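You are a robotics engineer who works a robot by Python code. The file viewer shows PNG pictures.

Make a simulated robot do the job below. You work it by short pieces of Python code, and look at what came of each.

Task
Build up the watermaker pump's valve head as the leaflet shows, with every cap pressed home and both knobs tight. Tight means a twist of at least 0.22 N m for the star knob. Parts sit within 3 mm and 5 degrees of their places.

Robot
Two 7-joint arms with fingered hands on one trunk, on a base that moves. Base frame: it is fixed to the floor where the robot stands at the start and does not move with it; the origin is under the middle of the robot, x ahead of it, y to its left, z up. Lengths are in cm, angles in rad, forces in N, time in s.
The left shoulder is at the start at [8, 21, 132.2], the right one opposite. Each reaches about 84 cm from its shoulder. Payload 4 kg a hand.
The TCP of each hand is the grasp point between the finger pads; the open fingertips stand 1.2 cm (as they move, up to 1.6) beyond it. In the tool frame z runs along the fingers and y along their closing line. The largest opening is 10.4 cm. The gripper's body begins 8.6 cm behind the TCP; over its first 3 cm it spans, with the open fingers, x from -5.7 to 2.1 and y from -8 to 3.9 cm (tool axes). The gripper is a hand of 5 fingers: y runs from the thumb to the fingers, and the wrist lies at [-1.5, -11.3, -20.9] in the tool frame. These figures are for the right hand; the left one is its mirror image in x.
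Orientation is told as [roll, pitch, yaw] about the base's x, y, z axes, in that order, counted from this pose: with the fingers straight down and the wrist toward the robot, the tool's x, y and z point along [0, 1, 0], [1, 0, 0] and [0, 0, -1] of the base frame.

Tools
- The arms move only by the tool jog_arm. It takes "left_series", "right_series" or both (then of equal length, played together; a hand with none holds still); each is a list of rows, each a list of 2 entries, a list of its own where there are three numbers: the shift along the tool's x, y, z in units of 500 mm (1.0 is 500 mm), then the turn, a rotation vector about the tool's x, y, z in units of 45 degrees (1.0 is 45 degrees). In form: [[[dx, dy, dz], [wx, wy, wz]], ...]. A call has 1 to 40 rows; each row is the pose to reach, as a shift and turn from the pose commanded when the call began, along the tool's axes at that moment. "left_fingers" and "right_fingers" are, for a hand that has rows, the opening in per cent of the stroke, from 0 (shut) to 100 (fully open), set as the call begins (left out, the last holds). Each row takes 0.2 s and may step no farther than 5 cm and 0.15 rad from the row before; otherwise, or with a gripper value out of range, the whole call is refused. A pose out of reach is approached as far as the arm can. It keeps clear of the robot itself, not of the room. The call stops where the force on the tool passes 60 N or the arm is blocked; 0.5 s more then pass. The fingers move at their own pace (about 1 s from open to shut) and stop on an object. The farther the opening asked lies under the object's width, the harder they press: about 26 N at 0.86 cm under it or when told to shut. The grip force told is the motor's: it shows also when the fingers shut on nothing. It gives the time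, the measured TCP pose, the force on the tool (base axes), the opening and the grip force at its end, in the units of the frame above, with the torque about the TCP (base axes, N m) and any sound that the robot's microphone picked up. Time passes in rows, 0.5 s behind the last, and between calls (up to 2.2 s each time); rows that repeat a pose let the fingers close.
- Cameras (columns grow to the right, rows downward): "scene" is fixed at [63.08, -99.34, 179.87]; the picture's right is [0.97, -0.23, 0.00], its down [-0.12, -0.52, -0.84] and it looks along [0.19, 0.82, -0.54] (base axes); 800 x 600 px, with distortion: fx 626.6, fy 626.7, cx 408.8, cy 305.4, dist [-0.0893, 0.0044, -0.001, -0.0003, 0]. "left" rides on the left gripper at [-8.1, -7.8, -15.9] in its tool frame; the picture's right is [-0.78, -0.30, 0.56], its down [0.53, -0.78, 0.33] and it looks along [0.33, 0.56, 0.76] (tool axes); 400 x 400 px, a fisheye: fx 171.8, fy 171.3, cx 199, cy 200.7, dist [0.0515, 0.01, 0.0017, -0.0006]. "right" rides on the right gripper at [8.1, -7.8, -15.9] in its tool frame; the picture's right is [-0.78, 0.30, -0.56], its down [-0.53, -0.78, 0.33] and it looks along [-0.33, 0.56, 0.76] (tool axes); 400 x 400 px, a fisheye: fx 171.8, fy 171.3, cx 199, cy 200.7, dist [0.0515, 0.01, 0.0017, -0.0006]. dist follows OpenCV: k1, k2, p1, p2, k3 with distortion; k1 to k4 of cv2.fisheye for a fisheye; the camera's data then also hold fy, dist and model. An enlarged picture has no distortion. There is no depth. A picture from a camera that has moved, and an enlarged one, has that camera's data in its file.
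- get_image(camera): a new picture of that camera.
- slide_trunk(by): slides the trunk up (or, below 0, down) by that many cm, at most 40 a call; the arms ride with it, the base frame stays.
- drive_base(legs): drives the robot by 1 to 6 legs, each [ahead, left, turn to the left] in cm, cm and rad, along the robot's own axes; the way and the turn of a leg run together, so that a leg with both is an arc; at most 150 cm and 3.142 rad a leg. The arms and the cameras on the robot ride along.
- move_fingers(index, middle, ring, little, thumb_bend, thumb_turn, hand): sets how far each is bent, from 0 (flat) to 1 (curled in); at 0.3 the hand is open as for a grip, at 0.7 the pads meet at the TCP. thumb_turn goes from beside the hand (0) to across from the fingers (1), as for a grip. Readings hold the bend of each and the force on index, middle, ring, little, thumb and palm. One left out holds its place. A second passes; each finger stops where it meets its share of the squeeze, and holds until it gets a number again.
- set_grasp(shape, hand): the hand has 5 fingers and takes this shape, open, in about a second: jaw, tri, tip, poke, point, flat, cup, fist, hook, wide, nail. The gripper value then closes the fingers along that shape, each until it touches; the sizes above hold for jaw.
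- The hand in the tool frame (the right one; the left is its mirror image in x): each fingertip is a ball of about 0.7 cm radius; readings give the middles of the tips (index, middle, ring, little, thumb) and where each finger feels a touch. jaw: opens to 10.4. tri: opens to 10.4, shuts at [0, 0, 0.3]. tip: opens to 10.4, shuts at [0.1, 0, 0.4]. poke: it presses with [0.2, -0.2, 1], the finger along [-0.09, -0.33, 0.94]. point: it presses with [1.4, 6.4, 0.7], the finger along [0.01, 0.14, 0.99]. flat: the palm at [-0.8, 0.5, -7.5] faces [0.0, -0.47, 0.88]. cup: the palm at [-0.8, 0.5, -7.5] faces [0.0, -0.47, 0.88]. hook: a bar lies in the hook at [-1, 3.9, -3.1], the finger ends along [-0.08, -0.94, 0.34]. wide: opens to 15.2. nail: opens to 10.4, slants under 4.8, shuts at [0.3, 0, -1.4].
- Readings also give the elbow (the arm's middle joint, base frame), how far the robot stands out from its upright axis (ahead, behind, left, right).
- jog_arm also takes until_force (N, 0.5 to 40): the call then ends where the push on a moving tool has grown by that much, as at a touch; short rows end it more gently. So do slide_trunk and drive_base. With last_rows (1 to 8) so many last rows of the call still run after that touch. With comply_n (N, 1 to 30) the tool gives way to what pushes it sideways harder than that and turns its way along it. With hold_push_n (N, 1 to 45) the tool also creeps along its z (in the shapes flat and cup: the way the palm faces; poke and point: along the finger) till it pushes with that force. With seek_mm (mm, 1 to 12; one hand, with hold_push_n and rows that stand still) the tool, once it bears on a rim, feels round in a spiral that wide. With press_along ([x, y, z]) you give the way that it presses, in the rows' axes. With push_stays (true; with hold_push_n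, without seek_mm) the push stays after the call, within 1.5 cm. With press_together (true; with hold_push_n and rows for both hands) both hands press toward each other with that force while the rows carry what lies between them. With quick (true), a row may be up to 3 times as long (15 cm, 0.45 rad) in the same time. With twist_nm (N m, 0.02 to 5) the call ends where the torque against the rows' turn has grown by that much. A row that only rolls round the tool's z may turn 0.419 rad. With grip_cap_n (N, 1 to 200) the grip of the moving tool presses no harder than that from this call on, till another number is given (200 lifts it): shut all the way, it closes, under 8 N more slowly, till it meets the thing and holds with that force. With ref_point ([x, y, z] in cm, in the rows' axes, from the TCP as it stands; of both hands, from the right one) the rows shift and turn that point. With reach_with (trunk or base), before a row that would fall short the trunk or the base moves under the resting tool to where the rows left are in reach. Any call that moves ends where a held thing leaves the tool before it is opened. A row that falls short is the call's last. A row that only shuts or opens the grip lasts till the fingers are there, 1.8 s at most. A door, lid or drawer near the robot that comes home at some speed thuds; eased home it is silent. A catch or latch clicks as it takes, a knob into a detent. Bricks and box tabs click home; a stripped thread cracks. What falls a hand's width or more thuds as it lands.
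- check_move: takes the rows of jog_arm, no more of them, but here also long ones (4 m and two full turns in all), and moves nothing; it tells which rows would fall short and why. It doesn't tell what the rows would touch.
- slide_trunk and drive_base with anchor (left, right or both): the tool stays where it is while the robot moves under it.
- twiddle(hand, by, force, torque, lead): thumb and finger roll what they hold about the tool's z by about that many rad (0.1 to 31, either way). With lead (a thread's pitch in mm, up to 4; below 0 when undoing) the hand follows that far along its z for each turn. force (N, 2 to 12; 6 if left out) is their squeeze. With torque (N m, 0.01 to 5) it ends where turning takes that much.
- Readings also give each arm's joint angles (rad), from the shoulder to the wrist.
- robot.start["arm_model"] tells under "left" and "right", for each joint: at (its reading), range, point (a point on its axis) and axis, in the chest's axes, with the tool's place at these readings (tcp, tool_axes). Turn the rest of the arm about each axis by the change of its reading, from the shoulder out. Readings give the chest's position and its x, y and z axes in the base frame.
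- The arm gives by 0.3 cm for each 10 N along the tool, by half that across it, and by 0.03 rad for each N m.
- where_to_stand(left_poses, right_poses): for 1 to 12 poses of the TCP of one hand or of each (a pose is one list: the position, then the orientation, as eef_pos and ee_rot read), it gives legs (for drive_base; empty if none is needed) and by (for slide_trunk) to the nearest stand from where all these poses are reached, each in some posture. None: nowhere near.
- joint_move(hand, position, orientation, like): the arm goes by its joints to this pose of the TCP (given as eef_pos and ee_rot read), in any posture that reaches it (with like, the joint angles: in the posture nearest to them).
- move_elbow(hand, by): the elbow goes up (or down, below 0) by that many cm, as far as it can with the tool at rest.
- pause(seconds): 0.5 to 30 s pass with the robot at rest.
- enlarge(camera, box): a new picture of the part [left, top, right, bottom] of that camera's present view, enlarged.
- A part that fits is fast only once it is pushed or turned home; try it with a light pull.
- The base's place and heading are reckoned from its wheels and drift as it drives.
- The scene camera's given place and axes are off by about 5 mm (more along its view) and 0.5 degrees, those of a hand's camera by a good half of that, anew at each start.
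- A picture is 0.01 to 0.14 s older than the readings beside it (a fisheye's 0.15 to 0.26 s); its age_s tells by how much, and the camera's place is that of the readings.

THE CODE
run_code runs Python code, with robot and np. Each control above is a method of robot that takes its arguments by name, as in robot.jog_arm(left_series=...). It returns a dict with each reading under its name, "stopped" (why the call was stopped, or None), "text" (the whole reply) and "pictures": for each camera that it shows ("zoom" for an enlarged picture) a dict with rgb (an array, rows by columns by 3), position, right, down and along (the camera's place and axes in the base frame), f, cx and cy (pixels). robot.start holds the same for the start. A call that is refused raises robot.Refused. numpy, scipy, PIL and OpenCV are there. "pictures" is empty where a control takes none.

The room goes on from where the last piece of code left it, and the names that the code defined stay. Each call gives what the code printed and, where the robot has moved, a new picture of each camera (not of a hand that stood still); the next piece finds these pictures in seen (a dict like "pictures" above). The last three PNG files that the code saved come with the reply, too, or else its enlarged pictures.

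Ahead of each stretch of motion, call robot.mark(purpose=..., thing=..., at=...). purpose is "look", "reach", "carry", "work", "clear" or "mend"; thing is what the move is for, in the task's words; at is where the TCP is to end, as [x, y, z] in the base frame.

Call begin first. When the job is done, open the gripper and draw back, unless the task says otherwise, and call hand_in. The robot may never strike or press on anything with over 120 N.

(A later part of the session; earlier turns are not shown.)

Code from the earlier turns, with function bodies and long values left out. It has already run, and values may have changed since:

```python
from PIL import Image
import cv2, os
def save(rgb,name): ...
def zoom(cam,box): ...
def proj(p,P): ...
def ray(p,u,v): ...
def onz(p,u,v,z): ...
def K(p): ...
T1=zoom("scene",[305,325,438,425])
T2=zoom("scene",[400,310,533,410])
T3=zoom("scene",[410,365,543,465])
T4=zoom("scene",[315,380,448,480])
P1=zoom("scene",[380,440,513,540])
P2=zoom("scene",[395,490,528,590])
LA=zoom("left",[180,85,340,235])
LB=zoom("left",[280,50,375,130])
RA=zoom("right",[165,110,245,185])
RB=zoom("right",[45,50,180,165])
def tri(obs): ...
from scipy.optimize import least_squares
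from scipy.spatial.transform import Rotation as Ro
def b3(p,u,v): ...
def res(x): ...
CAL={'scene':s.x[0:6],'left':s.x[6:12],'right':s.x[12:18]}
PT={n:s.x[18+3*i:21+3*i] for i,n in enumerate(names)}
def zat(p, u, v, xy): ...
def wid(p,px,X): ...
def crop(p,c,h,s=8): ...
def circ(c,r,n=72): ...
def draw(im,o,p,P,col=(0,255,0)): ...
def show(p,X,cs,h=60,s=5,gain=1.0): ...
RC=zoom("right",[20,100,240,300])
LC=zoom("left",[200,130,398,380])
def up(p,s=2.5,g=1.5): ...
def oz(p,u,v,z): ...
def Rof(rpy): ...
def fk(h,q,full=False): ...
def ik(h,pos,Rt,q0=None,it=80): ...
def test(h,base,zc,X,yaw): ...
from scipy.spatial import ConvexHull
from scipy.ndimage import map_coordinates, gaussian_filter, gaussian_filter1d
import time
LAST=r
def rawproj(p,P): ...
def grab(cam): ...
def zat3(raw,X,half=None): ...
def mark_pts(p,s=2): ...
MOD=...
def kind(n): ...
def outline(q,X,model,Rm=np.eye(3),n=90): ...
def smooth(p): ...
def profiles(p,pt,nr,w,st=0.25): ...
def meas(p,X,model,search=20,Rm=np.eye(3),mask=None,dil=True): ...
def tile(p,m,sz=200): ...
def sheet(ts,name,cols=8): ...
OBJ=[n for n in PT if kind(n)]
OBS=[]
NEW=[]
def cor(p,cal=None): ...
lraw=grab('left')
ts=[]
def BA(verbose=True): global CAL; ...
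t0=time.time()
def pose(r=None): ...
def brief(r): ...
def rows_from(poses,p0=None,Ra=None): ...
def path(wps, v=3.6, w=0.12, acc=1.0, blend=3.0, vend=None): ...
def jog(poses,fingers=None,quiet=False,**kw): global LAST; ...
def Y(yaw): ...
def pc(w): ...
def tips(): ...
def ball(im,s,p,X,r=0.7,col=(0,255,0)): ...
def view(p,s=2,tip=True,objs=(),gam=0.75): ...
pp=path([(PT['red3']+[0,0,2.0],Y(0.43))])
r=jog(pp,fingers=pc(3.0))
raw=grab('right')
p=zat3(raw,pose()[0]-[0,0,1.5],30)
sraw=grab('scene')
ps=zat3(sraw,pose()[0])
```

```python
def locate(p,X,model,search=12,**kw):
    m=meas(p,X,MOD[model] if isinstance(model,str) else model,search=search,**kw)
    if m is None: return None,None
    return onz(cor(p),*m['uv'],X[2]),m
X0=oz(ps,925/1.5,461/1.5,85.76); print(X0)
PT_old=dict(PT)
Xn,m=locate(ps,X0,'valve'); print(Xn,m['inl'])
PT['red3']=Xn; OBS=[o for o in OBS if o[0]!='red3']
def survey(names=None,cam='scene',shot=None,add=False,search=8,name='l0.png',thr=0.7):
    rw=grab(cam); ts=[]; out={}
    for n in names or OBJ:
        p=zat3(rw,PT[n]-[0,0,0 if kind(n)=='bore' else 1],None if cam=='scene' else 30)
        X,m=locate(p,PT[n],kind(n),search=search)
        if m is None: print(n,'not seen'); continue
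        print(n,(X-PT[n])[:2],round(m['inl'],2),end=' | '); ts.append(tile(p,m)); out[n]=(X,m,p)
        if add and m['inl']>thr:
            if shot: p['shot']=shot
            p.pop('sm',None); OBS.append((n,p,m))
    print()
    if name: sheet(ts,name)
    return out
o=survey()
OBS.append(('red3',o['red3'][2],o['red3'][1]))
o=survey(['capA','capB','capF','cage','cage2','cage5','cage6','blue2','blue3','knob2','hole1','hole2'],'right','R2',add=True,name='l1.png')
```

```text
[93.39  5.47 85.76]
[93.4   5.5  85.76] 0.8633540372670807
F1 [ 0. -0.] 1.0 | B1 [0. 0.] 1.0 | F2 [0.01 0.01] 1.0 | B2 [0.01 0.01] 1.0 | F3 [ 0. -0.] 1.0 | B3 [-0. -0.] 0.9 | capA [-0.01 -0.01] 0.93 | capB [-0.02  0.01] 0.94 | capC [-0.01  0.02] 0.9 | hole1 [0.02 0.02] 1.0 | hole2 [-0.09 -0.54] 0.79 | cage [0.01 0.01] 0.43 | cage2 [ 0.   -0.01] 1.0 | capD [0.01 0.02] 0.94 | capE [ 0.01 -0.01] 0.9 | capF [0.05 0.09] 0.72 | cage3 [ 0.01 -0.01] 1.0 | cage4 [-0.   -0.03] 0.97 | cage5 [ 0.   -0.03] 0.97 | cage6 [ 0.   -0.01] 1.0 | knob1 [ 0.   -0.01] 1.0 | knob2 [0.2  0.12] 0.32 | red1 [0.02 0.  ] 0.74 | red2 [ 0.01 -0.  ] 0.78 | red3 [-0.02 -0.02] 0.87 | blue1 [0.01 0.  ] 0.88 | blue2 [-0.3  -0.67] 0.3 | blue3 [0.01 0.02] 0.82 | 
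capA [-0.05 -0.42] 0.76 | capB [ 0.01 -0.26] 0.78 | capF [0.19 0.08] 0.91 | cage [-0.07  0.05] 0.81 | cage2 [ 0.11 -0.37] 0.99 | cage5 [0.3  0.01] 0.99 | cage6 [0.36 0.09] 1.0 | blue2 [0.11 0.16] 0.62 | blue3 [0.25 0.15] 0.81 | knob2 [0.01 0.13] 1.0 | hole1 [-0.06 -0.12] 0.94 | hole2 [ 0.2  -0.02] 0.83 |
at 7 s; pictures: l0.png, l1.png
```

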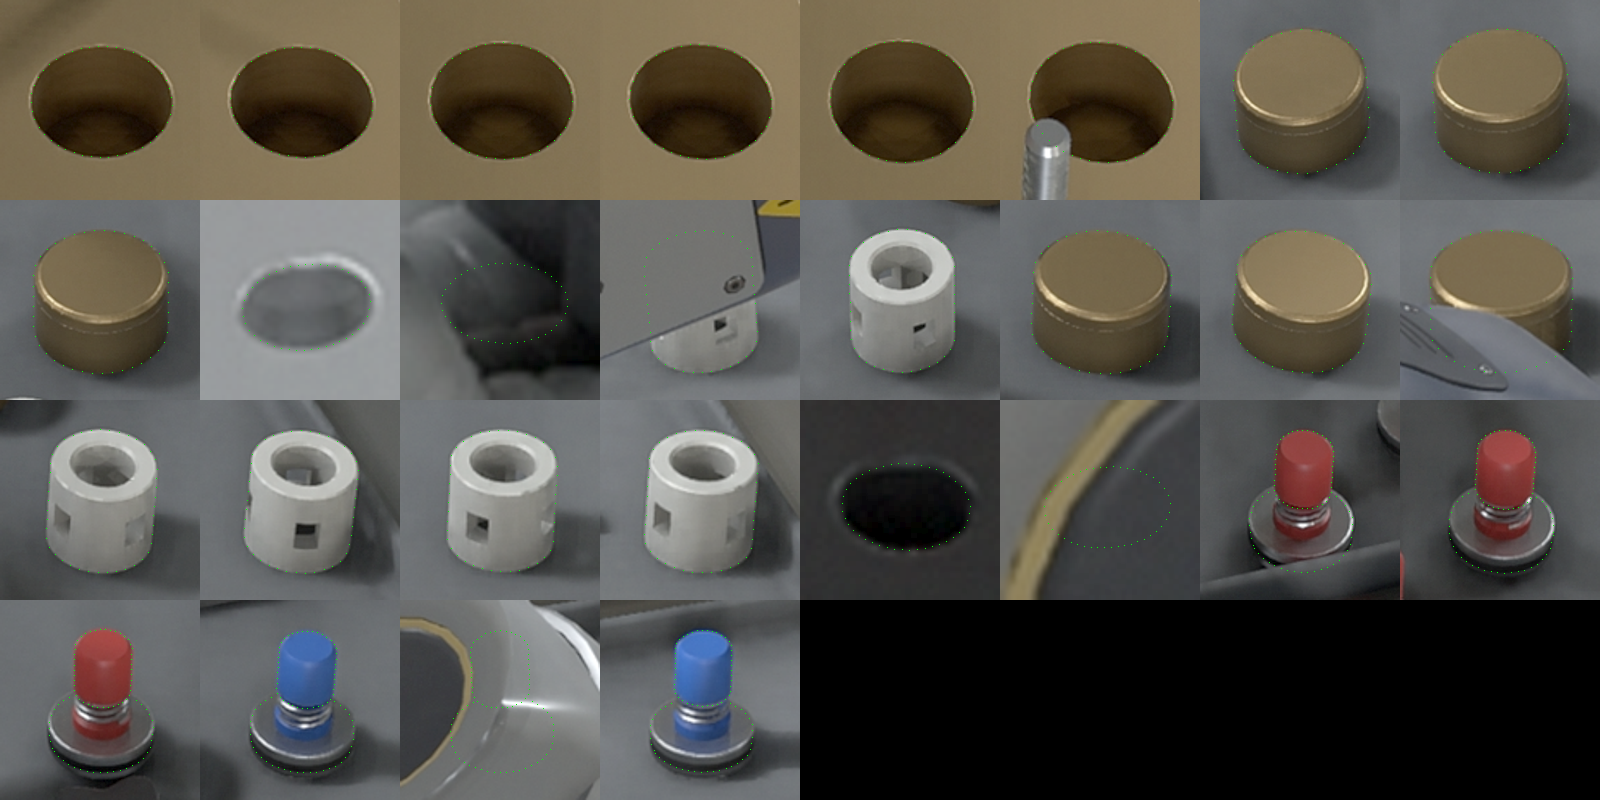

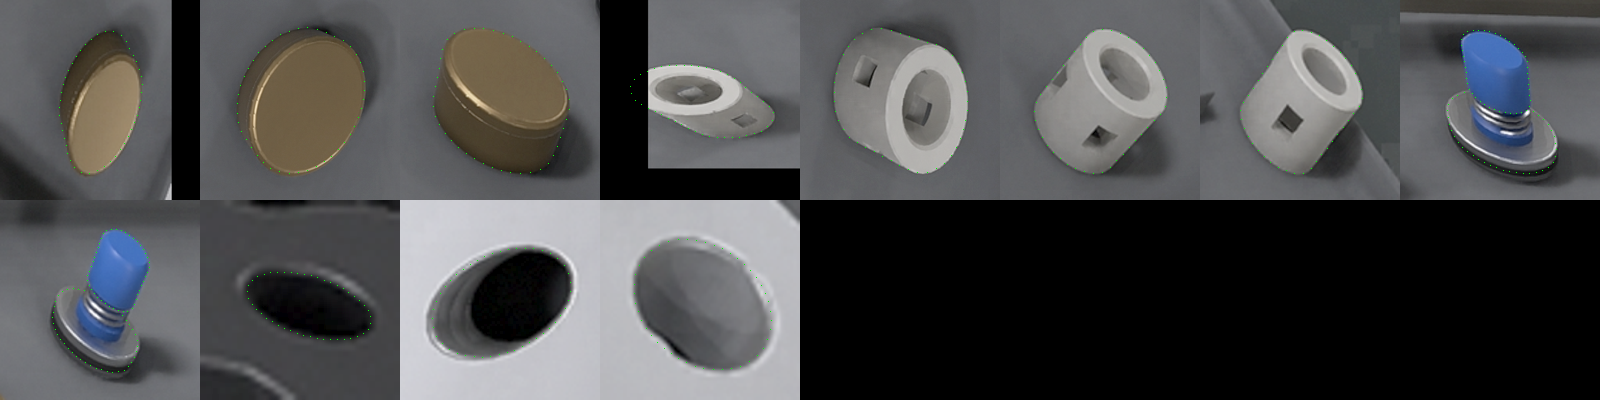

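```python
TIPOBS=[]
T=tips()
p_hand=zat3(raw,pose()[0]-[0,0,1.5],30); p_hand['shot']='R2'
def fitball(p,X,dirs,r=0.67,search=20):
    # silhouette arc of a fingertip ball; dirs = image direction of the free end
    q=cor(p); d=X-q['position']; d/=np.linalg.norm(d); a=np.cross(d,[0,0,1]); a/=np.linalg.norm(a); b=np.cross(d,a)
    Rm=np.stack([a,b,d],1); dv=np.array(dirs,float); dv/=np.linalg.norm(dv)
    return meas(p,X,[[(r,0)]],search=search,Rm=Rm,mask=lambda pt,nr:nr@dv>-0.1,dil=False)
m=fitball(p_hand,T[0],[-0.6,0.8]); print(m['off'],m['scale'],m['inl'],m['rms']); t1=tile(p_hand,m,400); TIPOBS.append((T[0],p_hand,m))
m=fitball(p_hand,T[4],[-0.8,-0.6]); print(m['off'],m['scale'],m['inl'],m['rms']); t2=tile(p_hand,m,400)
m=fitball(ps,T[4],[0.7,0.7],search=6); print(m['off'],m['scale'],m['inl'],m['rms']); t3=tile(ps,m,400)
sheet([t1,t2,t3],'l0.png',3)
import inspect
def BA(verbose=True):
    global CAL
    ns=sorted({n for n,_,_ in OBS}); sh=sorted({p['shot'] for _,p,_ in OBS if 'shot' in p})
    gr={}
    for n in ns: gr.setdefault(kind(n) or n[:2],[]).append(ns.index(n))
    keys=sorted({(p['cam'],p.get('shot') or '') for _,p,_ in OBS}); G=[]
    for k in keys:
        ob=[(n,p,m) for n,p,m in OBS if (p['cam'],p.get('shot') or '')==k]
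        G.append((ob[0][1],np.array([ns.index(n) for n,_,_ in ob]),np.array([[p['f'],p['cx'],p['cy'],*m['uv'],np.hypot(0.3,m['scale']*{'bore':0.006,'cage':0.012,'cap':0.025,'valve':0.025}.get(kind(n),0.02))] for n,p,m in ob])))
    def unpack(x):
        cal={'scene':x[0:6],'left':x[6:12],'right':x[12:18],'drift':x[18:21],'shot':{s:x[21+6*i:27+6*i] for i,s in enumerate(sh)}}
        return cal,x[21+6*len(sh):].reshape(-1,3)
    def res(x):
        cal,X=unpack(x); r=[]
        for p,ix,D in G:
            q=cor(p,cal); q.update(f=D[:,0],cx=D[:,1],cy=D[:,2]); r.append(((proj(q,X[ix])-D[:,3:5])/D[:,5:6]).ravel())
        for Xt,p,m in TIPOBS: r.append((proj(cor(dict(p,shot=None),cal),Xt)-m['uv'])/(0.04*m['scale']))
        r+=[x[0:3]/[.4,.4,.8],x[3:6]/0.007,x[6:9]/.25,x[9:12]/.004,x[12:15]/.25,x[15:18]/.004,x[18:21]/[1,1,.015]]
        for s in sh: r.append(cal['shot'][s]/[.03,.03,.03,.001,.001,.001])
        for g in gr.values(): r.append((X[g,2]-X[g,2].mean())/0.01)
        return np.concatenate(r)
    x0=np.concatenate([CAL['scene'],CAL['left'],CAL['right'],CAL['drift']]+[CAL['shot'].get(s,np.zeros(6)) for s in sh]+[PT[n] for n in ns])
    s=least_squares(res,x0,loss='soft_l1',f_scale=2,x_scale='jac',max_nfev=25)
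    CAL,X=unpack(s.x); sd=np.sqrt(np.diag(np.linalg.inv(s.jac.T@s.jac)))
    for i,n in enumerate(ns): PT[n]=X[i]
    print('cost',round(s.cost,1),len(s.fun),len(x0)); print(s.x[:18].reshape(3,6)*[1,1,1,57.3,57.3,57.3],CAL['drift']*[1,1,57.3]); print('sd right',sd[12:18]*[1,1,1,57.3,57.3,57.3])
    for i,n in enumerate(ns):
        if verbose is True or (verbose and n in verbose): print(n,X[i],sd[21+6*len(sh):].reshape(-1,3)[i])
    for k in sh[-6:]: print(k,CAL['shot'][k]*[1,1,1,1e3,1e3,1e3])
BA(['F1','B1','red3','red1','blue2','cage','capA'])
save(view(p_hand),'l1.png'); save(view(ps,1.5),'l2.png')
```

```text
[15.76 11.99] 52.66584380576537 0.875 0.32345812636684607
[10.13 19.8 ] 60.14551370261866 0.4791666666666667 0.4591592192592028
[4.89 3.24] 26.666985195330298 0.5 0.45368831950635835
cost 30.5 283 135
[[-0.73 -0.16  1.57 -0.58 -0.18 -0.11]
 [-0.15  0.34  0.06 -0.01  0.27 -0.31]
 [ 0.11 -0.15  0.35 -0.05  0.02 -0.03]] [ 0.36 -0.32  0.01]
sd right [0.05 0.05 0.19 0.09 0.08 0.12]
B1 [ 86.6  -21.6   88.64] [0.15 0.09 0.17]
F1 [ 81.43 -21.87  88.64] [0.15 0.09 0.17]
blue2 [84.39 29.38 86.1 ] [0.13 0.07 0.17]
cage [71.1  23.72 85.27] [0.13 0.08 0.17]
capA [70.97 -6.05 84.69] [0.13 0.09 0.17]
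red1 [92.44 -8.5  86.1 ] [0.14 0.08 0.17]
red3 [93.16  5.83 86.1 ] [0.13 0.08 0.17]
L0 [ 0.   -0.01  0.01 -1.44 -0.23 -0.28]
L1 [-0.01  0.01 -0.01  0.67  0.62  0.41]
R0 [ 0.    0.    0.   -0.69  0.56  0.54]
R1 [-0.01 -0.05  0.01 -0.61  0.31 -0.01]
R2 [ 0.02  0.04 -0.01  1.61 -0.6  -0.61]
at 7 s; pictures: l0.png, l1.png, l2.png
```

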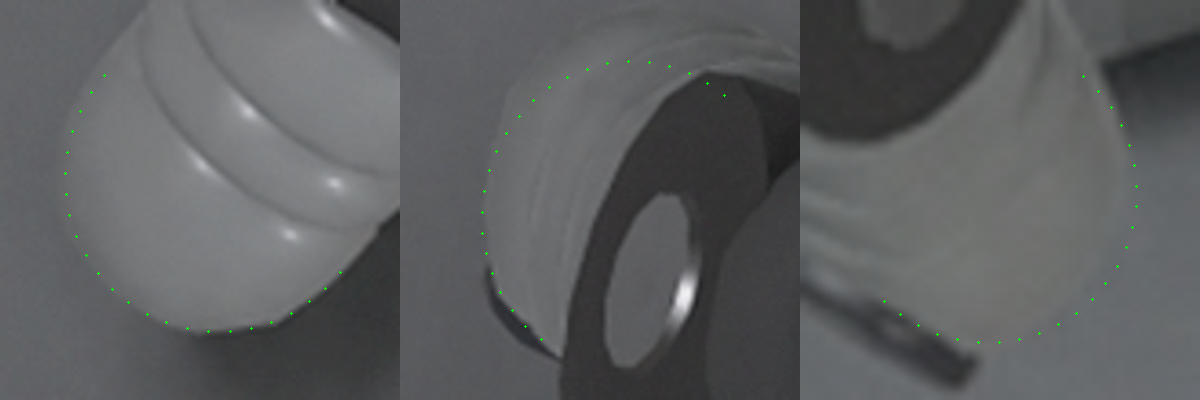

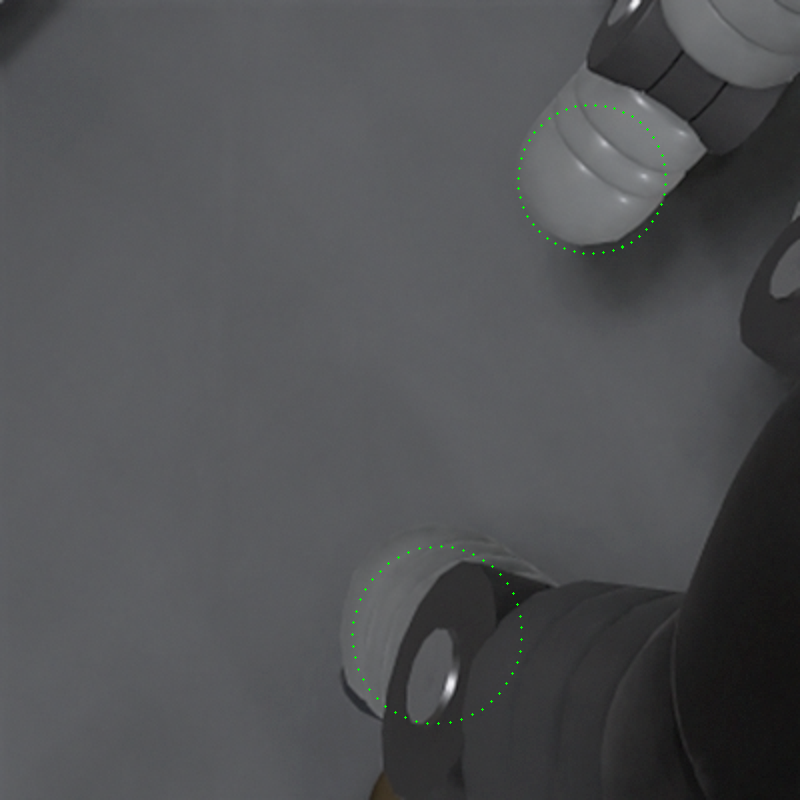

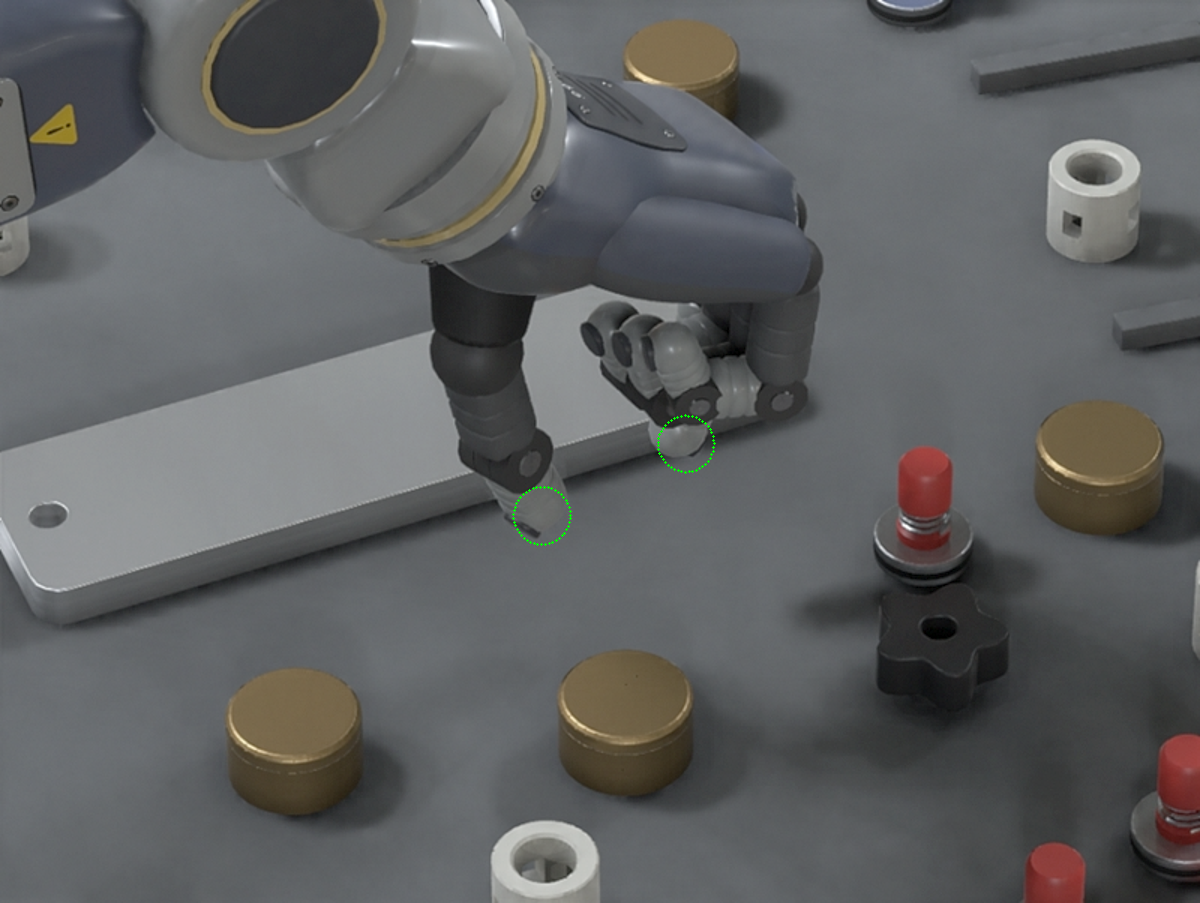

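```python
sc=26.7
TIPOBS.append((T[0],ps,dict(uv=np.array([677.5,430.5])/1.5-0.17,scale=sc)))
TIPOBS.append((T[4],ps,dict(uv=np.array([539,501])/1.5-0.17,scale=sc*1.5)))
TIPOBS.append((T[4],p_hand,dict(uv=np.array([428,620])/2-0.25,scale=60*2)))
BA(['F1','B1','red3','red1','blue2','cage','capA'])
a=view(p_hand); b=view(ps,2)[300:1100,500:1300]; save(np.hstack([a,b]),'l1.png')
```

```text
cost 35.9 289 135
[[-0.48  0.08  1.35 -0.58 -0.18 -0.12]
 [-0.    0.28  0.27 -0.02  0.26 -0.31]
 [ 0.1  -0.06  0.64 -0.04  0.02 -0.04]] [ 0.3  -0.36  0.01]
sd right [0.04 0.05 0.08 0.09 0.08 0.11]
B1 [ 86.76 -21.79  88.3 ] [0.08 0.07 0.06]
F1 [ 81.58 -22.06  88.3 ] [0.08 0.07 0.06]
blue2 [84.54 29.33 85.76] [0.07 0.07 0.06]
cage [71.22 23.65 84.93] [0.07 0.08 0.05]
capA [71.09 -6.2  84.35] [0.06 0.06 0.06]
red1 [92.62 -8.65 85.76] [0.06 0.07 0.06]
red3 [93.34  5.72 85.76] [0.05 0.07 0.06]
L0 [ 0.   -0.01  0.01 -1.34 -0.23 -0.24]
L1 [-0.01  0.01 -0.02  0.61  0.6   0.38]
R0 [-0.    0.    0.   -0.59  0.53  0.5 ]
R1 [-0.01 -0.06  0.03 -0.7   0.38 -0.08]
R2 [ 0.01  0.03 -0.05  1.32 -0.33 -0.71]
at 7 s; pictures: l1.png
```

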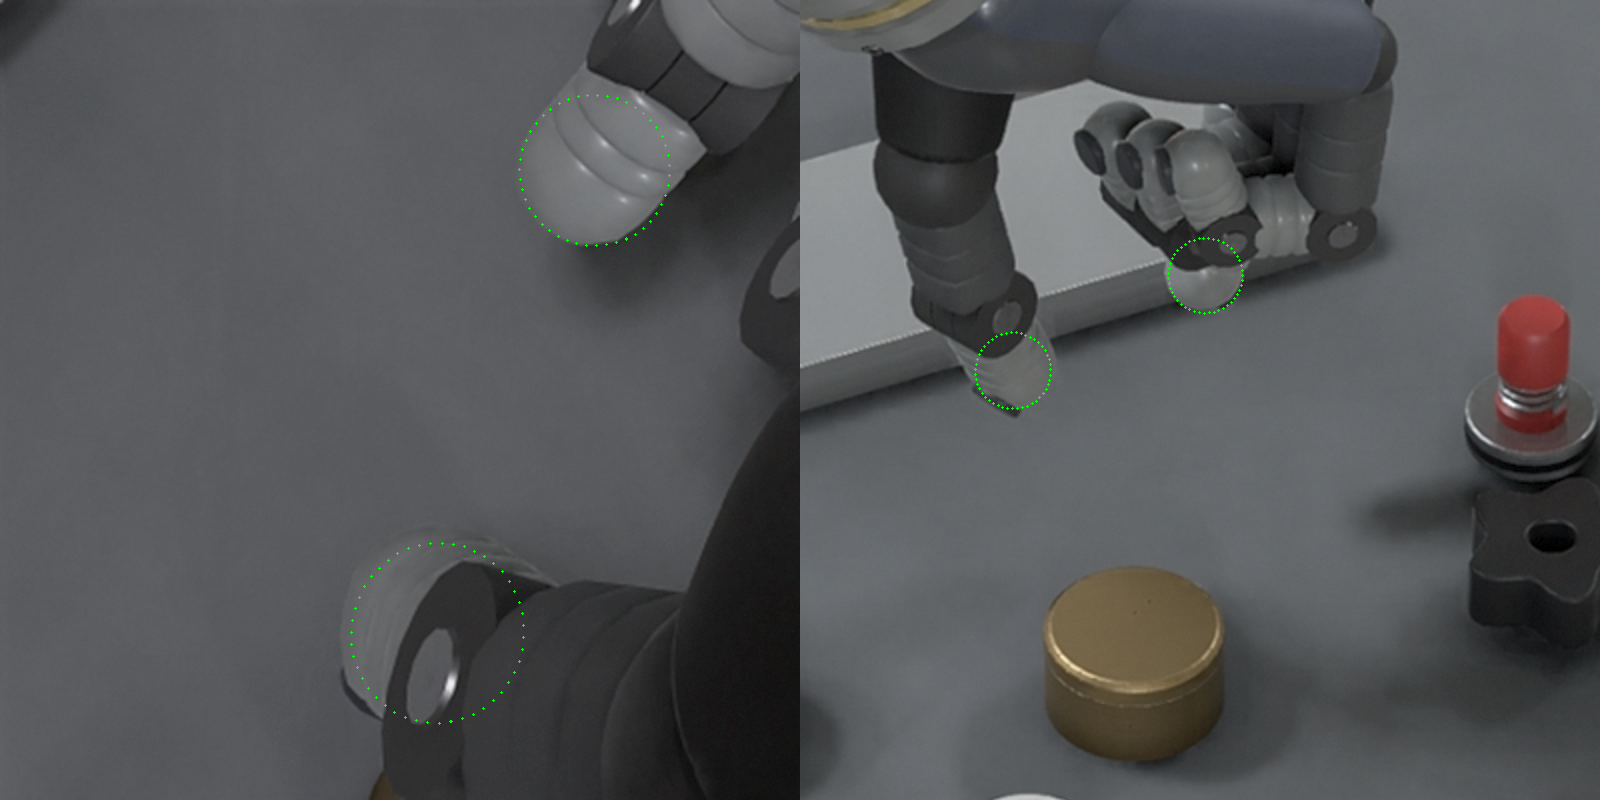

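```python
def tool_of(X):
    p,R=pose(); return R.T@(np.array(X)-p)
def look2(objs,at=None,name='l0.png',half=30):
    c=pose()[0]-[0,0,1.3] if at is None else np.array(at)
    ph=zat3(grab('right'),c,half); ps_=zat3(grab('scene'),c)
    u,v=proj(cor(ps_),c); b=view(ps_,3,objs=objs); u=int(np.clip(u*3,400,b.shape[1]-400)); v=int(np.clip(v*3,400,b.shape[0]-400))
    if name: save(np.hstack([view(ph,objs=objs),b[v-400:v+400,u-400:u+400]]),name)
    return ph,ps_
G=PT['red3']-[0,0,0.3]
robot.mark(purpose="reach",thing="red valve",at=list(G))
r=jog(path([(G+[0,0,2.6],Y(0.43)),(G,Y(0.43))],v=2.5,acc=0.8,blend=1.5))
ph,ps2=look2([(PT['red3'],'valve')])
for q_ in (ph,ps2):
    X,m=locate(q_,PT['red3'],'valve'); print(X,tool_of(X),m['inl'])
print(r['right_fingertips'])
```

```text
t 9.2 pos [93.31  5.69 85.33] rot [0.0, 0.002, 0.43] F [0.2, -0.7, 0.1] T [-0.01, 0.06, 0.02] w 2.95 g 0.0 ff [0.0, 0.1, 0.0, 0.0, 0.0, 0.0] stopped: None
  > right joints allow a turn about the tool's z of: [3.142, -3.142]
[93.14  5.85 85.76] [ 0.21 -0.09 -0.43] 0.65625
[93.36  5.73 85.76] [ 0.02  0.06 -0.43] 0.8074534161490683
[[0.04, 2.24, 0.37], [-0.84, -0.45, -4.71], [-2.52, -0.67, -5.46], [-3.63, -0.82, -6.24], [0.01, -2.28, 0.31]]
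at 9 s; pictures: scene, right, l0.png
```

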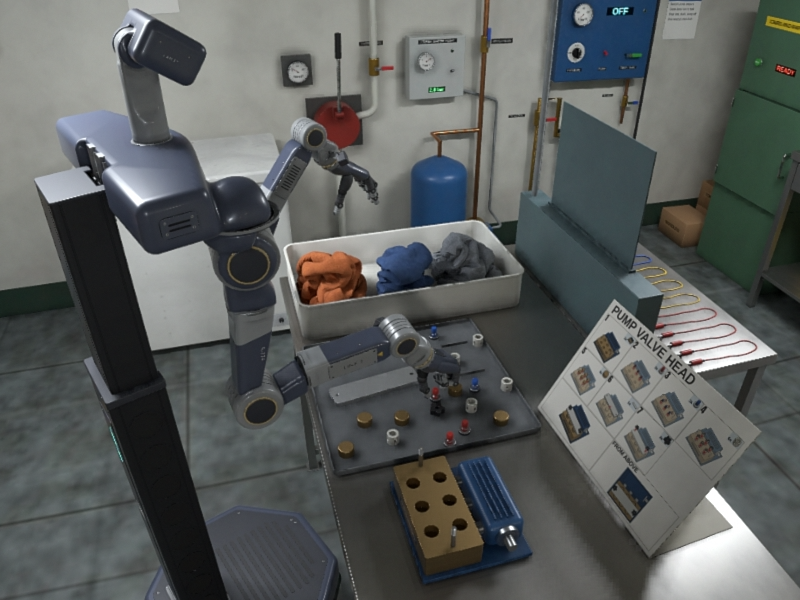

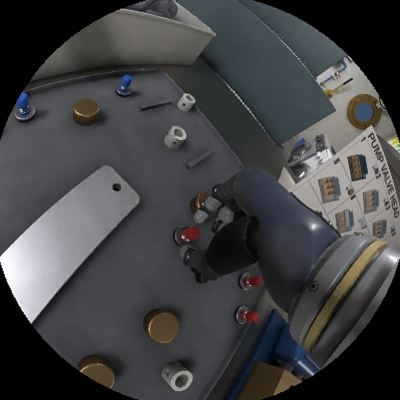

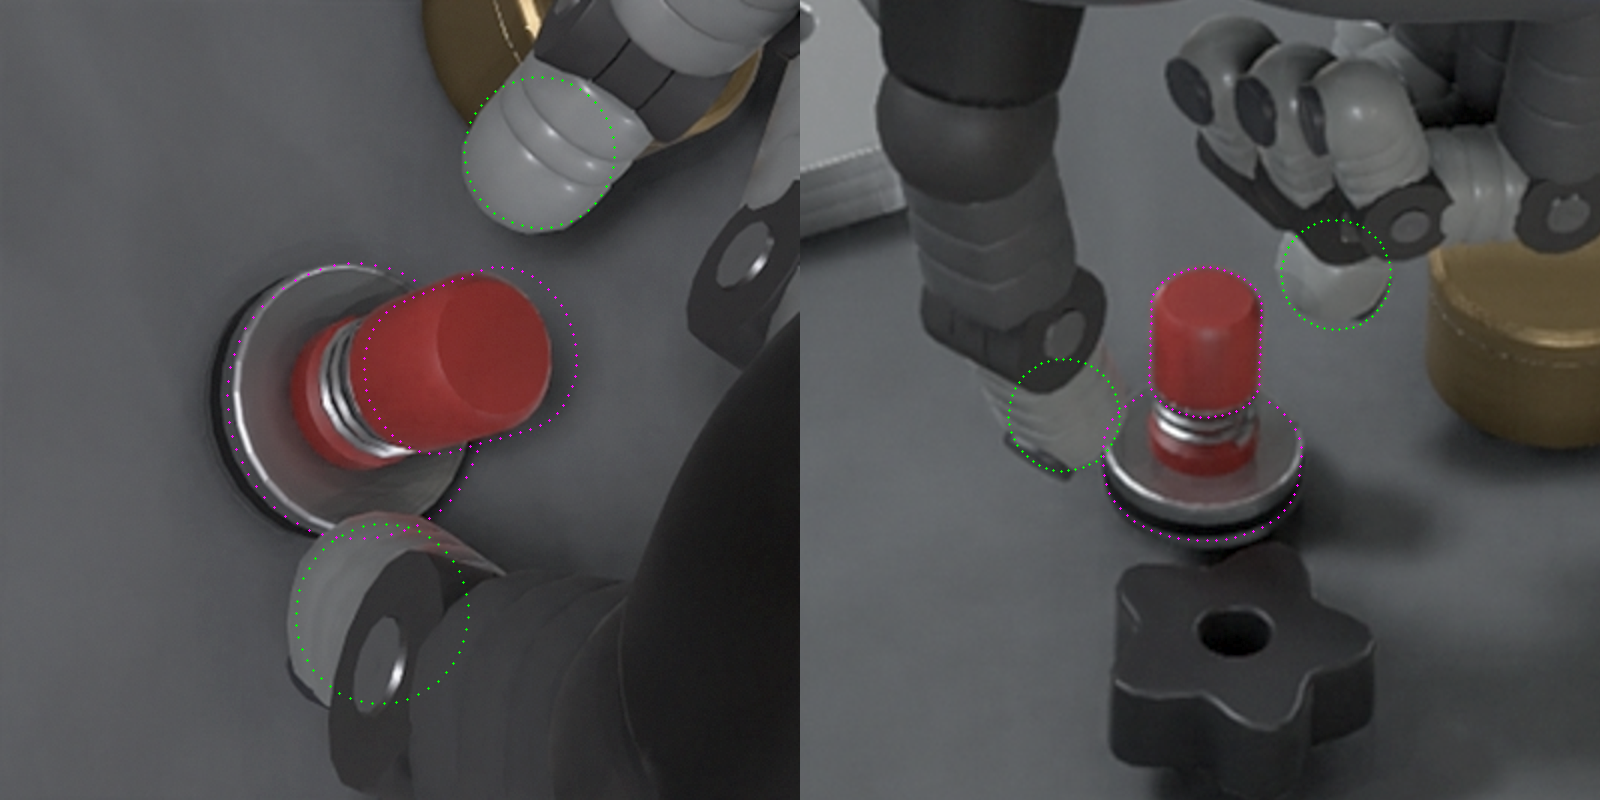

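```python
o=survey(['capB','capC','capF','cage2','cage5','cage6','blue3','hole2','red3','red1','red2'],'right','R3',add=True,name='l1.png',search=16,thr=0.6)
src=inspect.getsource(BA) if False else None
SHOTSD=np.array([.1,.1,.1,.002,.002,.002])
def BA(verbose=True):
    global CAL
    ns=sorted({n for n,_,_ in OBS}); sh=sorted({p['shot'] for _,p,_ in OBS if 'shot' in p})
    gr={}
    for n in ns: gr.setdefault(kind(n) or n[:2],[]).append(ns.index(n))
    keys=sorted({(p['cam'],p.get('shot') or '') for _,p,_ in OBS}); G=[]
    for k in keys:
        ob=[(n,p,m) for n,p,m in OBS if (p['cam'],p.get('shot') or '')==k]
        G.append((ob[0][1],np.array([ns.index(n) for n,_,_ in ob]),np.array([[p['f'],p['cx'],p['cy'],*m['uv'],np.hypot(0.3,m['scale']*{'bore':0.006,'cage':0.012,'cap':0.025,'valve':0.025}.get(kind(n),0.02))] for n,p,m in ob])))
    def unpack(x):
        cal={'scene':x[0:6],'left':x[6:12],'right':x[12:18],'drift':x[18:21],'shot':{s:x[21+6*i:27+6*i] for i,s in enumerate(sh)}}
        return cal,x[21+6*len(sh):].reshape(-1,3)
    def res(x):
        cal,X=unpack(x); r=[]
        for p,ix,D in G:
            q=cor(p,cal); q.update(f=D[:,0],cx=D[:,1],cy=D[:,2]); r.append(((proj(q,X[ix])-D[:,3:5])/D[:,5:6]).ravel())
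        for Xt,p,m in TIPOBS:
            if p['cam']=='scene':
                s=cal['shot'][m['shot']]; c=m['campos']; Xt=c+s[:3]+Ro.from_rotvec(s[3:]).apply(Xt-c)
            r.append((proj(cor(dict(p,shot=None),cal),Xt)-m['uv'])/(0.04*m['scale']))
        r+=[x[0:3]/[.4,.4,.8],x[3:6]/0.007,x[6:9]/.25,x[9:12]/.004,x[12:15]/.25,x[15:18]/.004,x[18:21]/[1,1,.015]]
        for s in sh: r.append(cal['shot'][s]/SHOTSD)
        for g in gr.values(): r.append((X[g,2]-X[g,2].mean())/0.01)
        return np.concatenate(r)
    x0=np.concatenate([CAL['scene'],CAL['left'],CAL['right'],CAL['drift']]+[CAL['shot'].get(s,np.zeros(6)) for s in sh]+[PT[n] for n in ns])
    s=least_squares(res,x0,loss='soft_l1',f_scale=2,x_scale='jac',max_nfev=25)
    CAL,X=unpack(s.x); sd=np.sqrt(np.diag(np.linalg.inv(s.jac.T@s.jac)))
    for i,n in enumerate(ns): PT[n]=X[i]
    print('cost',round(s.cost,1),len(s.fun),len(x0)); print(s.x[:18].reshape(3,6)*[1,1,1,57.3,57.3,57.3],CAL['drift']*[1,1,57.3]); print('sd right',sd[12:18]*[1,1,1,57.3,57.3,57.3])
    for i,n in enumerate(ns):
        if verbose is True or (verbose and n in verbose): print(n,X[i],sd[21+6*len(sh):].reshape(-1,3)[i])
    for k in sh[-6:]: print(k,CAL['shot'][k]*[1,1,1,1e3,1e3,1e3])
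for Xt,p,m in TIPOBS:
    if p['cam']=='scene': m['shot']='R2'; m['campos']=p_hand['position']
BA(['F1','B1','red3','red1','blue2','cage','capA'])
def truepose(shot,campos):
    p,R=pose(); s=CAL['shot'][shot]; Q=Ro.from_rotvec(s[3:]).as_matrix(); return campos+s[:3]+Q@(p-campos),Q@R
pt_,Rt_=truepose('R3',ph['position']); print(pt_,Rt_.T@(PT['red3']-pt_))
print(LAST['right_joint angles'],LAST['chest position'],LAST['chest axes'],LAST['robot x, y, heading'])
```

```text
capB [0.02 0.11] 0.89 | capC [-0.05  0.13] 0.91 | capF [-0.12 -0.18] 0.82 | cage2 [0.   0.22] 0.97 | cage5 [-0.28 -0.08] 0.99 | cage6 [-0.39 -0.16] 1.0 | blue3 [-0.26 -0.23] 0.83 | hole2 [-0.13 -0.04] 0.93 | red3 [-0.2   0.13] 0.61 | red1 [-0.19  0.4 ] 0.79 | red2 [-0.21  0.27] 0.81 | 
cost 31.8 317 141
[[-0.3  -0.05  0.61 -0.6  -0.14 -0.09]
 [-0.22  0.25  0.25 -0.01  0.24 -0.24]
 [ 0.09 -0.09  0.53 -0.08  0.05  0.01]] [-0.03 -0.42 -0.  ]
sd right [0.04 0.05 0.08 0.1  0.09 0.12]
B1 [ 86.72 -21.96  88.16] [0.1  0.12 0.09]
F1 [ 81.5  -22.23  88.16] [0.11 0.12 0.09]
blue2 [84.54 29.5  85.58] [0.09 0.1  0.09]
cage [71.12 23.79 84.76] [0.1  0.1  0.09]
capA [70.95 -6.26 84.18] [0.1  0.09 0.09]
red1 [92.64 -8.7  85.58] [0.08 0.09 0.09]
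red3 [93.37  5.75 85.58] [0.07 0.07 0.09]
L0 [ 0.02 -0.    0.02 -2.14  0.46 -0.07]
L1 [-0.04  0.05 -0.04  0.71  0.07  0.48]
R0 [-0.   -0.02  0.05 -1.06  0.91  0.41]
R1 [-0.   -0.08  0.06  0.04  0.61  0.08]
R2 [-0.01  0.04 -0.18  1.47 -0.3  -0.76]
R3 [ 0.06 -0.    0.06 -0.85 -0.88 -0.29]
[93.38  5.67 85.4 ] [ 0.07  0.02 -0.18]
[0.284, -0.01, -0.096, 1.655, 0.133, -1.012, -0.222] [41.17, 8.72, 132.2] [[0.9087, 0.4174, -0.0022], [-0.4174, 0.9087, 0.0], [0.002, 0.0009, 1.0]] [40.97, 8.62, 0.435]
at 9 s; pictures: l1.png
```

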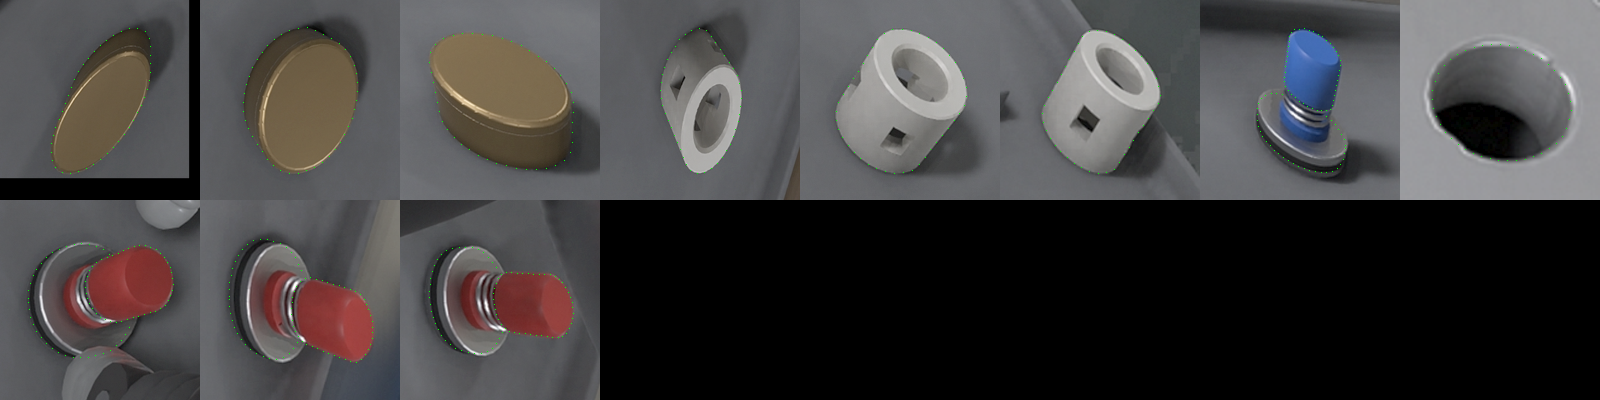

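```python
CMD=[pt_.copy(),Y(0.43)]   # best estimate of the true pose that the arm holds
def pose(r=None): return CMD[0].copy(),CMD[1].copy()
def rpose(r=None):
    r=r or LAST; return np.array(r['right_eef_pos'],float),Rof(r['right_ee_rot'])
def tips():
    p,R=pose(); return np.array(LAST['right_fingertips'])@R.T+p
def jog(poses,fingers=None,quiet=False,**kw):
    global LAST
    if fingers is not None: kw['right_fingers']=float(fingers)
    LAST=robot.jog_arm(right_series=rows_from(poses),**kw)
    if LAST['stopped'] or any(k in kw for k in ('hold_push_n','comply_n')):
        CMD[0],CMD[1]=rpose()
    else: CMD[0],CMD[1]=np.array(poses[-1][0],float),poses[-1][1]
    if not quiet: brief(LAST); print('   read-cmd',rpose()[0]-CMD[0])
    return LAST
CAMT=np.array([8.1,-7.8,-15.9])
_p,_R=rpose(); CAMT=_R.T@(ph['position']-_p); CAMR=_R.T@cor(ph,{'right':np.zeros(6),'shot':{}})['right'],
_acc=[]
for q_,rr in [(robot.start['pictures']['right'],robot.start),(ph,LAST)]:
    _p,_R=rpose(rr); Rc=np.stack([q_['right'],q_['down'],q_['along']],1); print(_R.T@(q_['position']-_p),Ro.from_matrix(_R.T@Rc).as_rotvec()*57.3); _acc.append((_R.T@(q_['position']-_p),_R.T@Rc))
CAMT=np.mean([a for a,_ in _acc],0); CAMR=Ro.from_matrix([b for _,b in _acc]).mean().as_matrix()
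def onhand(p,P=None):
    # the picture's camera placed by my own estimate of the hand's pose
    if p['cam']=='right':
        pp,R=P or pose(); p['position']=pp+R@CAMT; p['R']=R@CAMR; p['right'],p['down'],p['along']=p['R'].T
    return p
def grab(cam):
    p=robot.get_image(camera=cam)['pictures'][cam]; p['cam']=cam; return onhand(p)
def zat3(raw,X,half=None):
    u,v=rawproj(raw,X)[0]; H,W=raw['rgb'].shape[:2]
    hw=half or (67 if raw['cam']=='scene' else 34); hh=hw*H/W
    u=np.clip(u,hw,W-hw); v=np.clip(v,hh,H-hh)
    p=zoom(raw['cam'],[int(u-hw),int(v-hh),int(u+hw),int(v+hh)]); p['cam']=raw['cam']; return onhand(p)
r=jog([pose()],fingers=0,grip_cap_n=10); print(r['right_fingertips'])
ph,ps2=look2([(PT['red3'],'valve')])
for q_ in (ph,ps2):
    X,m=locate(q_,PT['red3'],'valve'); print(X,tool_of(X),m['inl'])
```

```text
[  8.15  -7.92 -15.9 ] [-38.64  38.54 143.72]
[  8.04  -7.83 -15.92] [-38.49  38.43 143.68]
t 10.5 pos [93.33  5.69 85.33] rot [0.0, 0.001, 0.43] F [0.7, -0.8, 0.7] T [-0.02, -0.01, 0.0] w 1.11 g 9.8 ff [7.8, 0.0, 0.0, 0.0, 7.9, 0.1] stopped: None
  > right joints allow a turn about the tool's z of: [3.142, -3.142]
   read-cmd [-0.05  0.02 -0.07]
[[-0.02, 1.2, 0.48], [-0.93, -0.41, -5.02], [-2.51, -0.72, -5.78], [-3.62, -0.84, -6.46], [-0.03, -1.2, 0.27]]
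[93.38  5.73 85.58] [ 0.05  0.02 -0.18] 0.65
[93.32  5.74 85.58] [ 0.09 -0.03 -0.18] 0.7080745341614907
at 11 s; pictures: scene, right, l0.png
```

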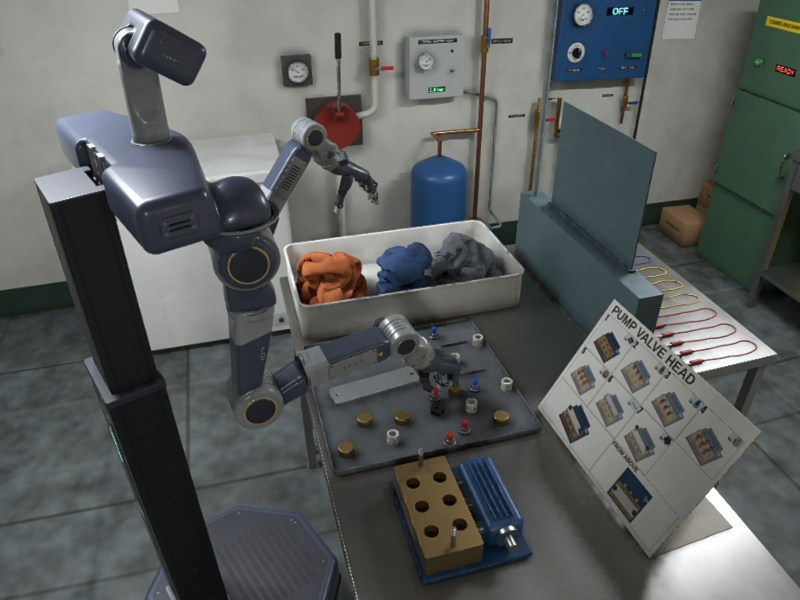

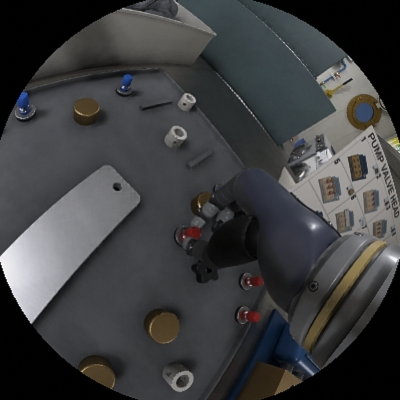

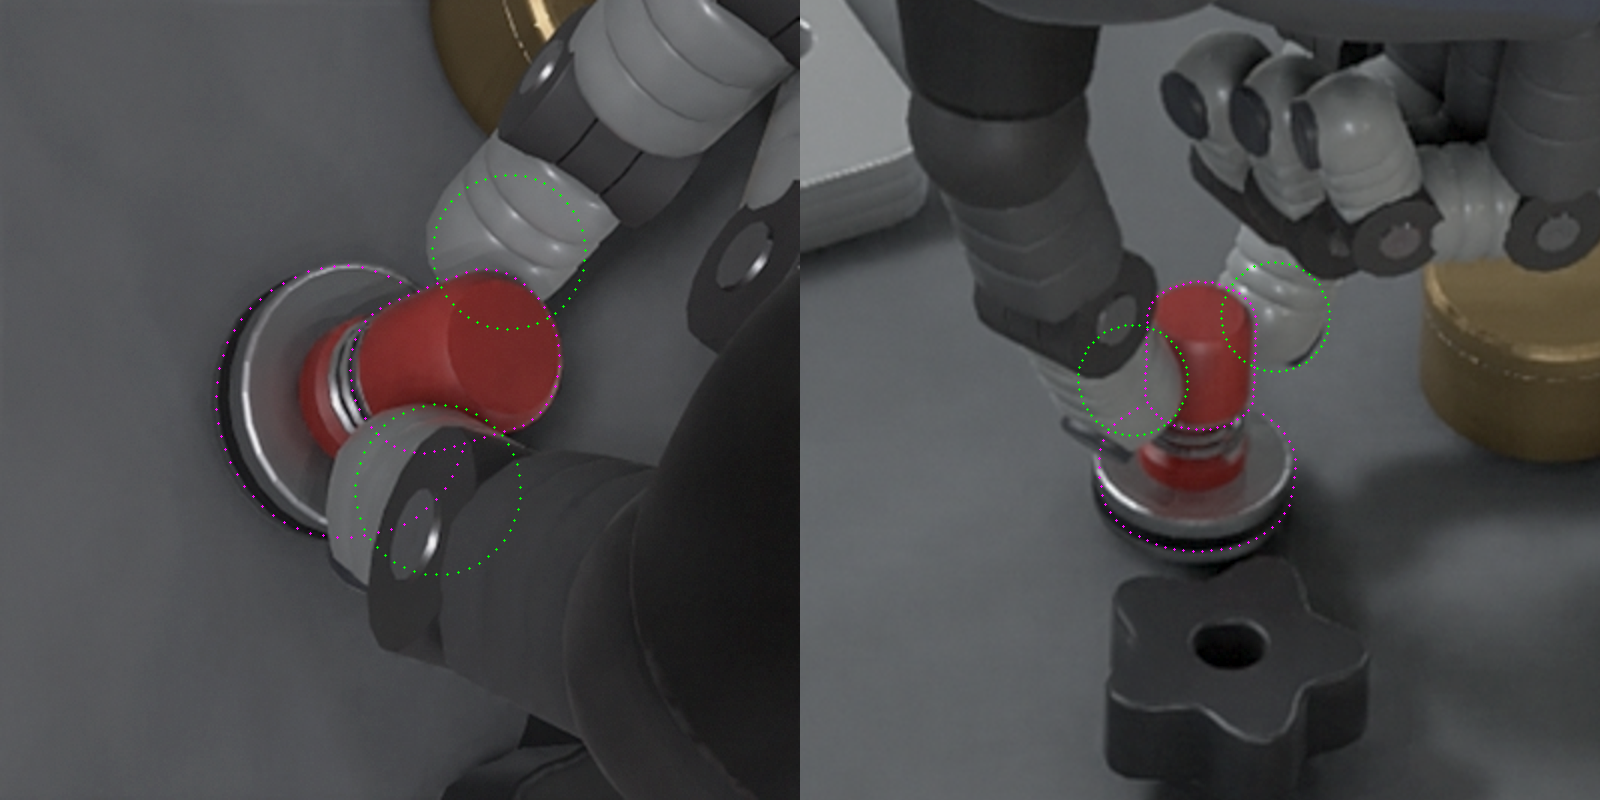

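```python
def capsule_mask(p,rad=0.95):
    T=tips(); _,R=pose(); q=cor(p)
    segs=[(T[4],T[4]+R@[0,-1.3,-2.0]),(T[4]+R@[0,-1.3,-2.0],T[4]+R@[0,-2.0,-7.0])]
    def f(pt):
        ok=np.ones(len(pt),bool)
        for a,b in segs:
            for t in np.linspace(0,1,8):
                X=a+(b-a)*t; s=q['f']/((X-q['position'])@q['along']); ok&=np.linalg.norm(pt-proj(q,X),axis=1)>rad*s
        return ok
    return f
def tiltR(a): return Ro.from_rotvec([a[0],a[1],0]).as_matrix()
def edges(p,pt,nr,w):
    H,W=p['rgb'].shape[:2]; s,g=profiles(p,pt,nr,w); gi=(g*np.exp(-0.5*(s/w)**2)).argmax(1); gm=g[np.arange(len(g)),gi]
    ok=(gm>1.0)&(gi>0)&(gi<len(s)-1)&(pt[:,0]>3)&(pt[:,0]<W-4)&(pt[:,1]>3)&(pt[:,1]<H-4)
    return (pt+nr*s[gi][:,None])[ok],np.minimum(gm[ok],5)/5
def comp_outlines(q,X,model,Rm):
    out=[];hs=[]
    for comp in model:
        pt,nr=outline(q,X,[comp],Rm,n=120); ok=np.ones(len(pt),bool)
        for eq in hs: ok&=((pt@eq[:,:2].T+eq[:,2]).max(1)>2)
        hs.append(ConvexHull(pt).equations); out.append((pt[ok],nr[ok]))
    return out
def sdist(q,X,comp,Rm,E):
    P=np.vstack([circ([0,0,dz],r,90) for r,dz in comp])@Rm.T+X; eq=ConvexHull(proj(q,P)).equations
    return (E@eq[:,:2].T+eq[:,2]).max(1)
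def fitpart(views,X0,model,a0=(0,0),sx=(.3,.3,.15),sa=0.1,ws=(0.2,0.12,0.07,0.05),masks=None,thumb=True):
    model=MOD[model] if isinstance(model,str) else model
    x0=np.r_[X0,a0].astype(float); x=x0.copy(); qs=[cor(p) for p in views]
    mk=[capsule_mask(p) if thumb else (lambda pt:np.ones(len(pt),bool)) for p in views]
    for w in ws:
        D=[]
        for i,(p,q) in enumerate(zip(views,qs)):
            sc=q['f']/((x[:3]-q['position'])@q['along'])
            for comp,(pt,nr) in zip(model,comp_outlines(q,x[:3],model,tiltR(x[3:]))):
                k=mk[i](pt)
                if masks and masks[i]: k&=masks[i](pt,nr)
                if k.sum()<3: continue
                E,wt=edges(p,pt[k],nr[k],max(2.0,w*sc))
                if len(E): D.append((q,comp,E,np.sqrt(wt),sc,i,k.sum()))
        def res(x):
            r=[sdist(q,x[:3],comp,tiltR(x[3:]),E)/sc/0.02*wt for q,comp,E,wt,sc,_,_ in D]
            return np.concatenate(r+[(x[:3]-x0[:3])/sx,(x[3:]-x0[3:])/sa])
        s=least_squares(res,x,loss='cauchy',f_scale=max(1,w/0.06),diff_step=None,x_scale=[1,1,1,.4,.4],max_nfev=15); x=s.x
    inl=[round(float((np.abs(sdist(q,x[:3],comp,tiltR(x[3:]),E)/sc)<0.04).sum()/n),2) for q,comp,E,wt,sc,_,n in D]
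    return x[:3],x[3:],inl
HELD=np.array([0.05,0.0,-0.18])
def tcp_for(Xtop,yaw,held=None): return np.array(Xtop)-Y(yaw)@(HELD if held is None else held)
ZB=PT['B3'][2]
H=tcp_for(PT['B3']+[0,0,3.15+0.5],0.35)
robot.mark(purpose="carry",thing="red valve",at=list(H-[0,0,2.1]))
p0,_=pose()
r=jog(path([(p0+[0,0,6.5],Y(0.43)),([89.5,-16,95.5],Y(0.38)),(H+[0,0,3.5],Y(0.35)),(H,Y(0.35))],blend=4)); print(r['right_joint angles'],r['chest position'])
Xh=pose()[0]+pose()[1]@HELD
ph,ps2=look2([(Xh,'valve'),(PT['B3'],'bore')],at=Xh-[0,0,2.2])
o=survey(['F1','B1','F2','B2'],'right',None,name='l1.png',search=16)
```

```text
t 15.1 pos [ 87.32 -33.37  91.57] rot [0.001, 0.002, 0.347] F [0.1, 0.2, -0.7] T [0.03, -0.01, -0.01] w 1.23 g 4.9 ff [3.7, 0.0, 0.0, 0.1, 3.9, 0.0] stopped: None
  > right joints allow a turn about the tool's z of: [4.363, -2.443]
   read-cmd [ 0.   -0.13 -0.06]
[1.065, 0.394, 0.504, 1.456, 0.459, -1.71, -1.374] [41.18, 8.62, 132.19]
F1 [0.09 0.37] 0.92 | B1 [0.16 0.4 ] 0.98 | F2 [0.1  0.31] 0.99 | B2 [0.18 0.33] 0.98 |
at 15 s; pictures: scene, right, l0.png, l1.png
```

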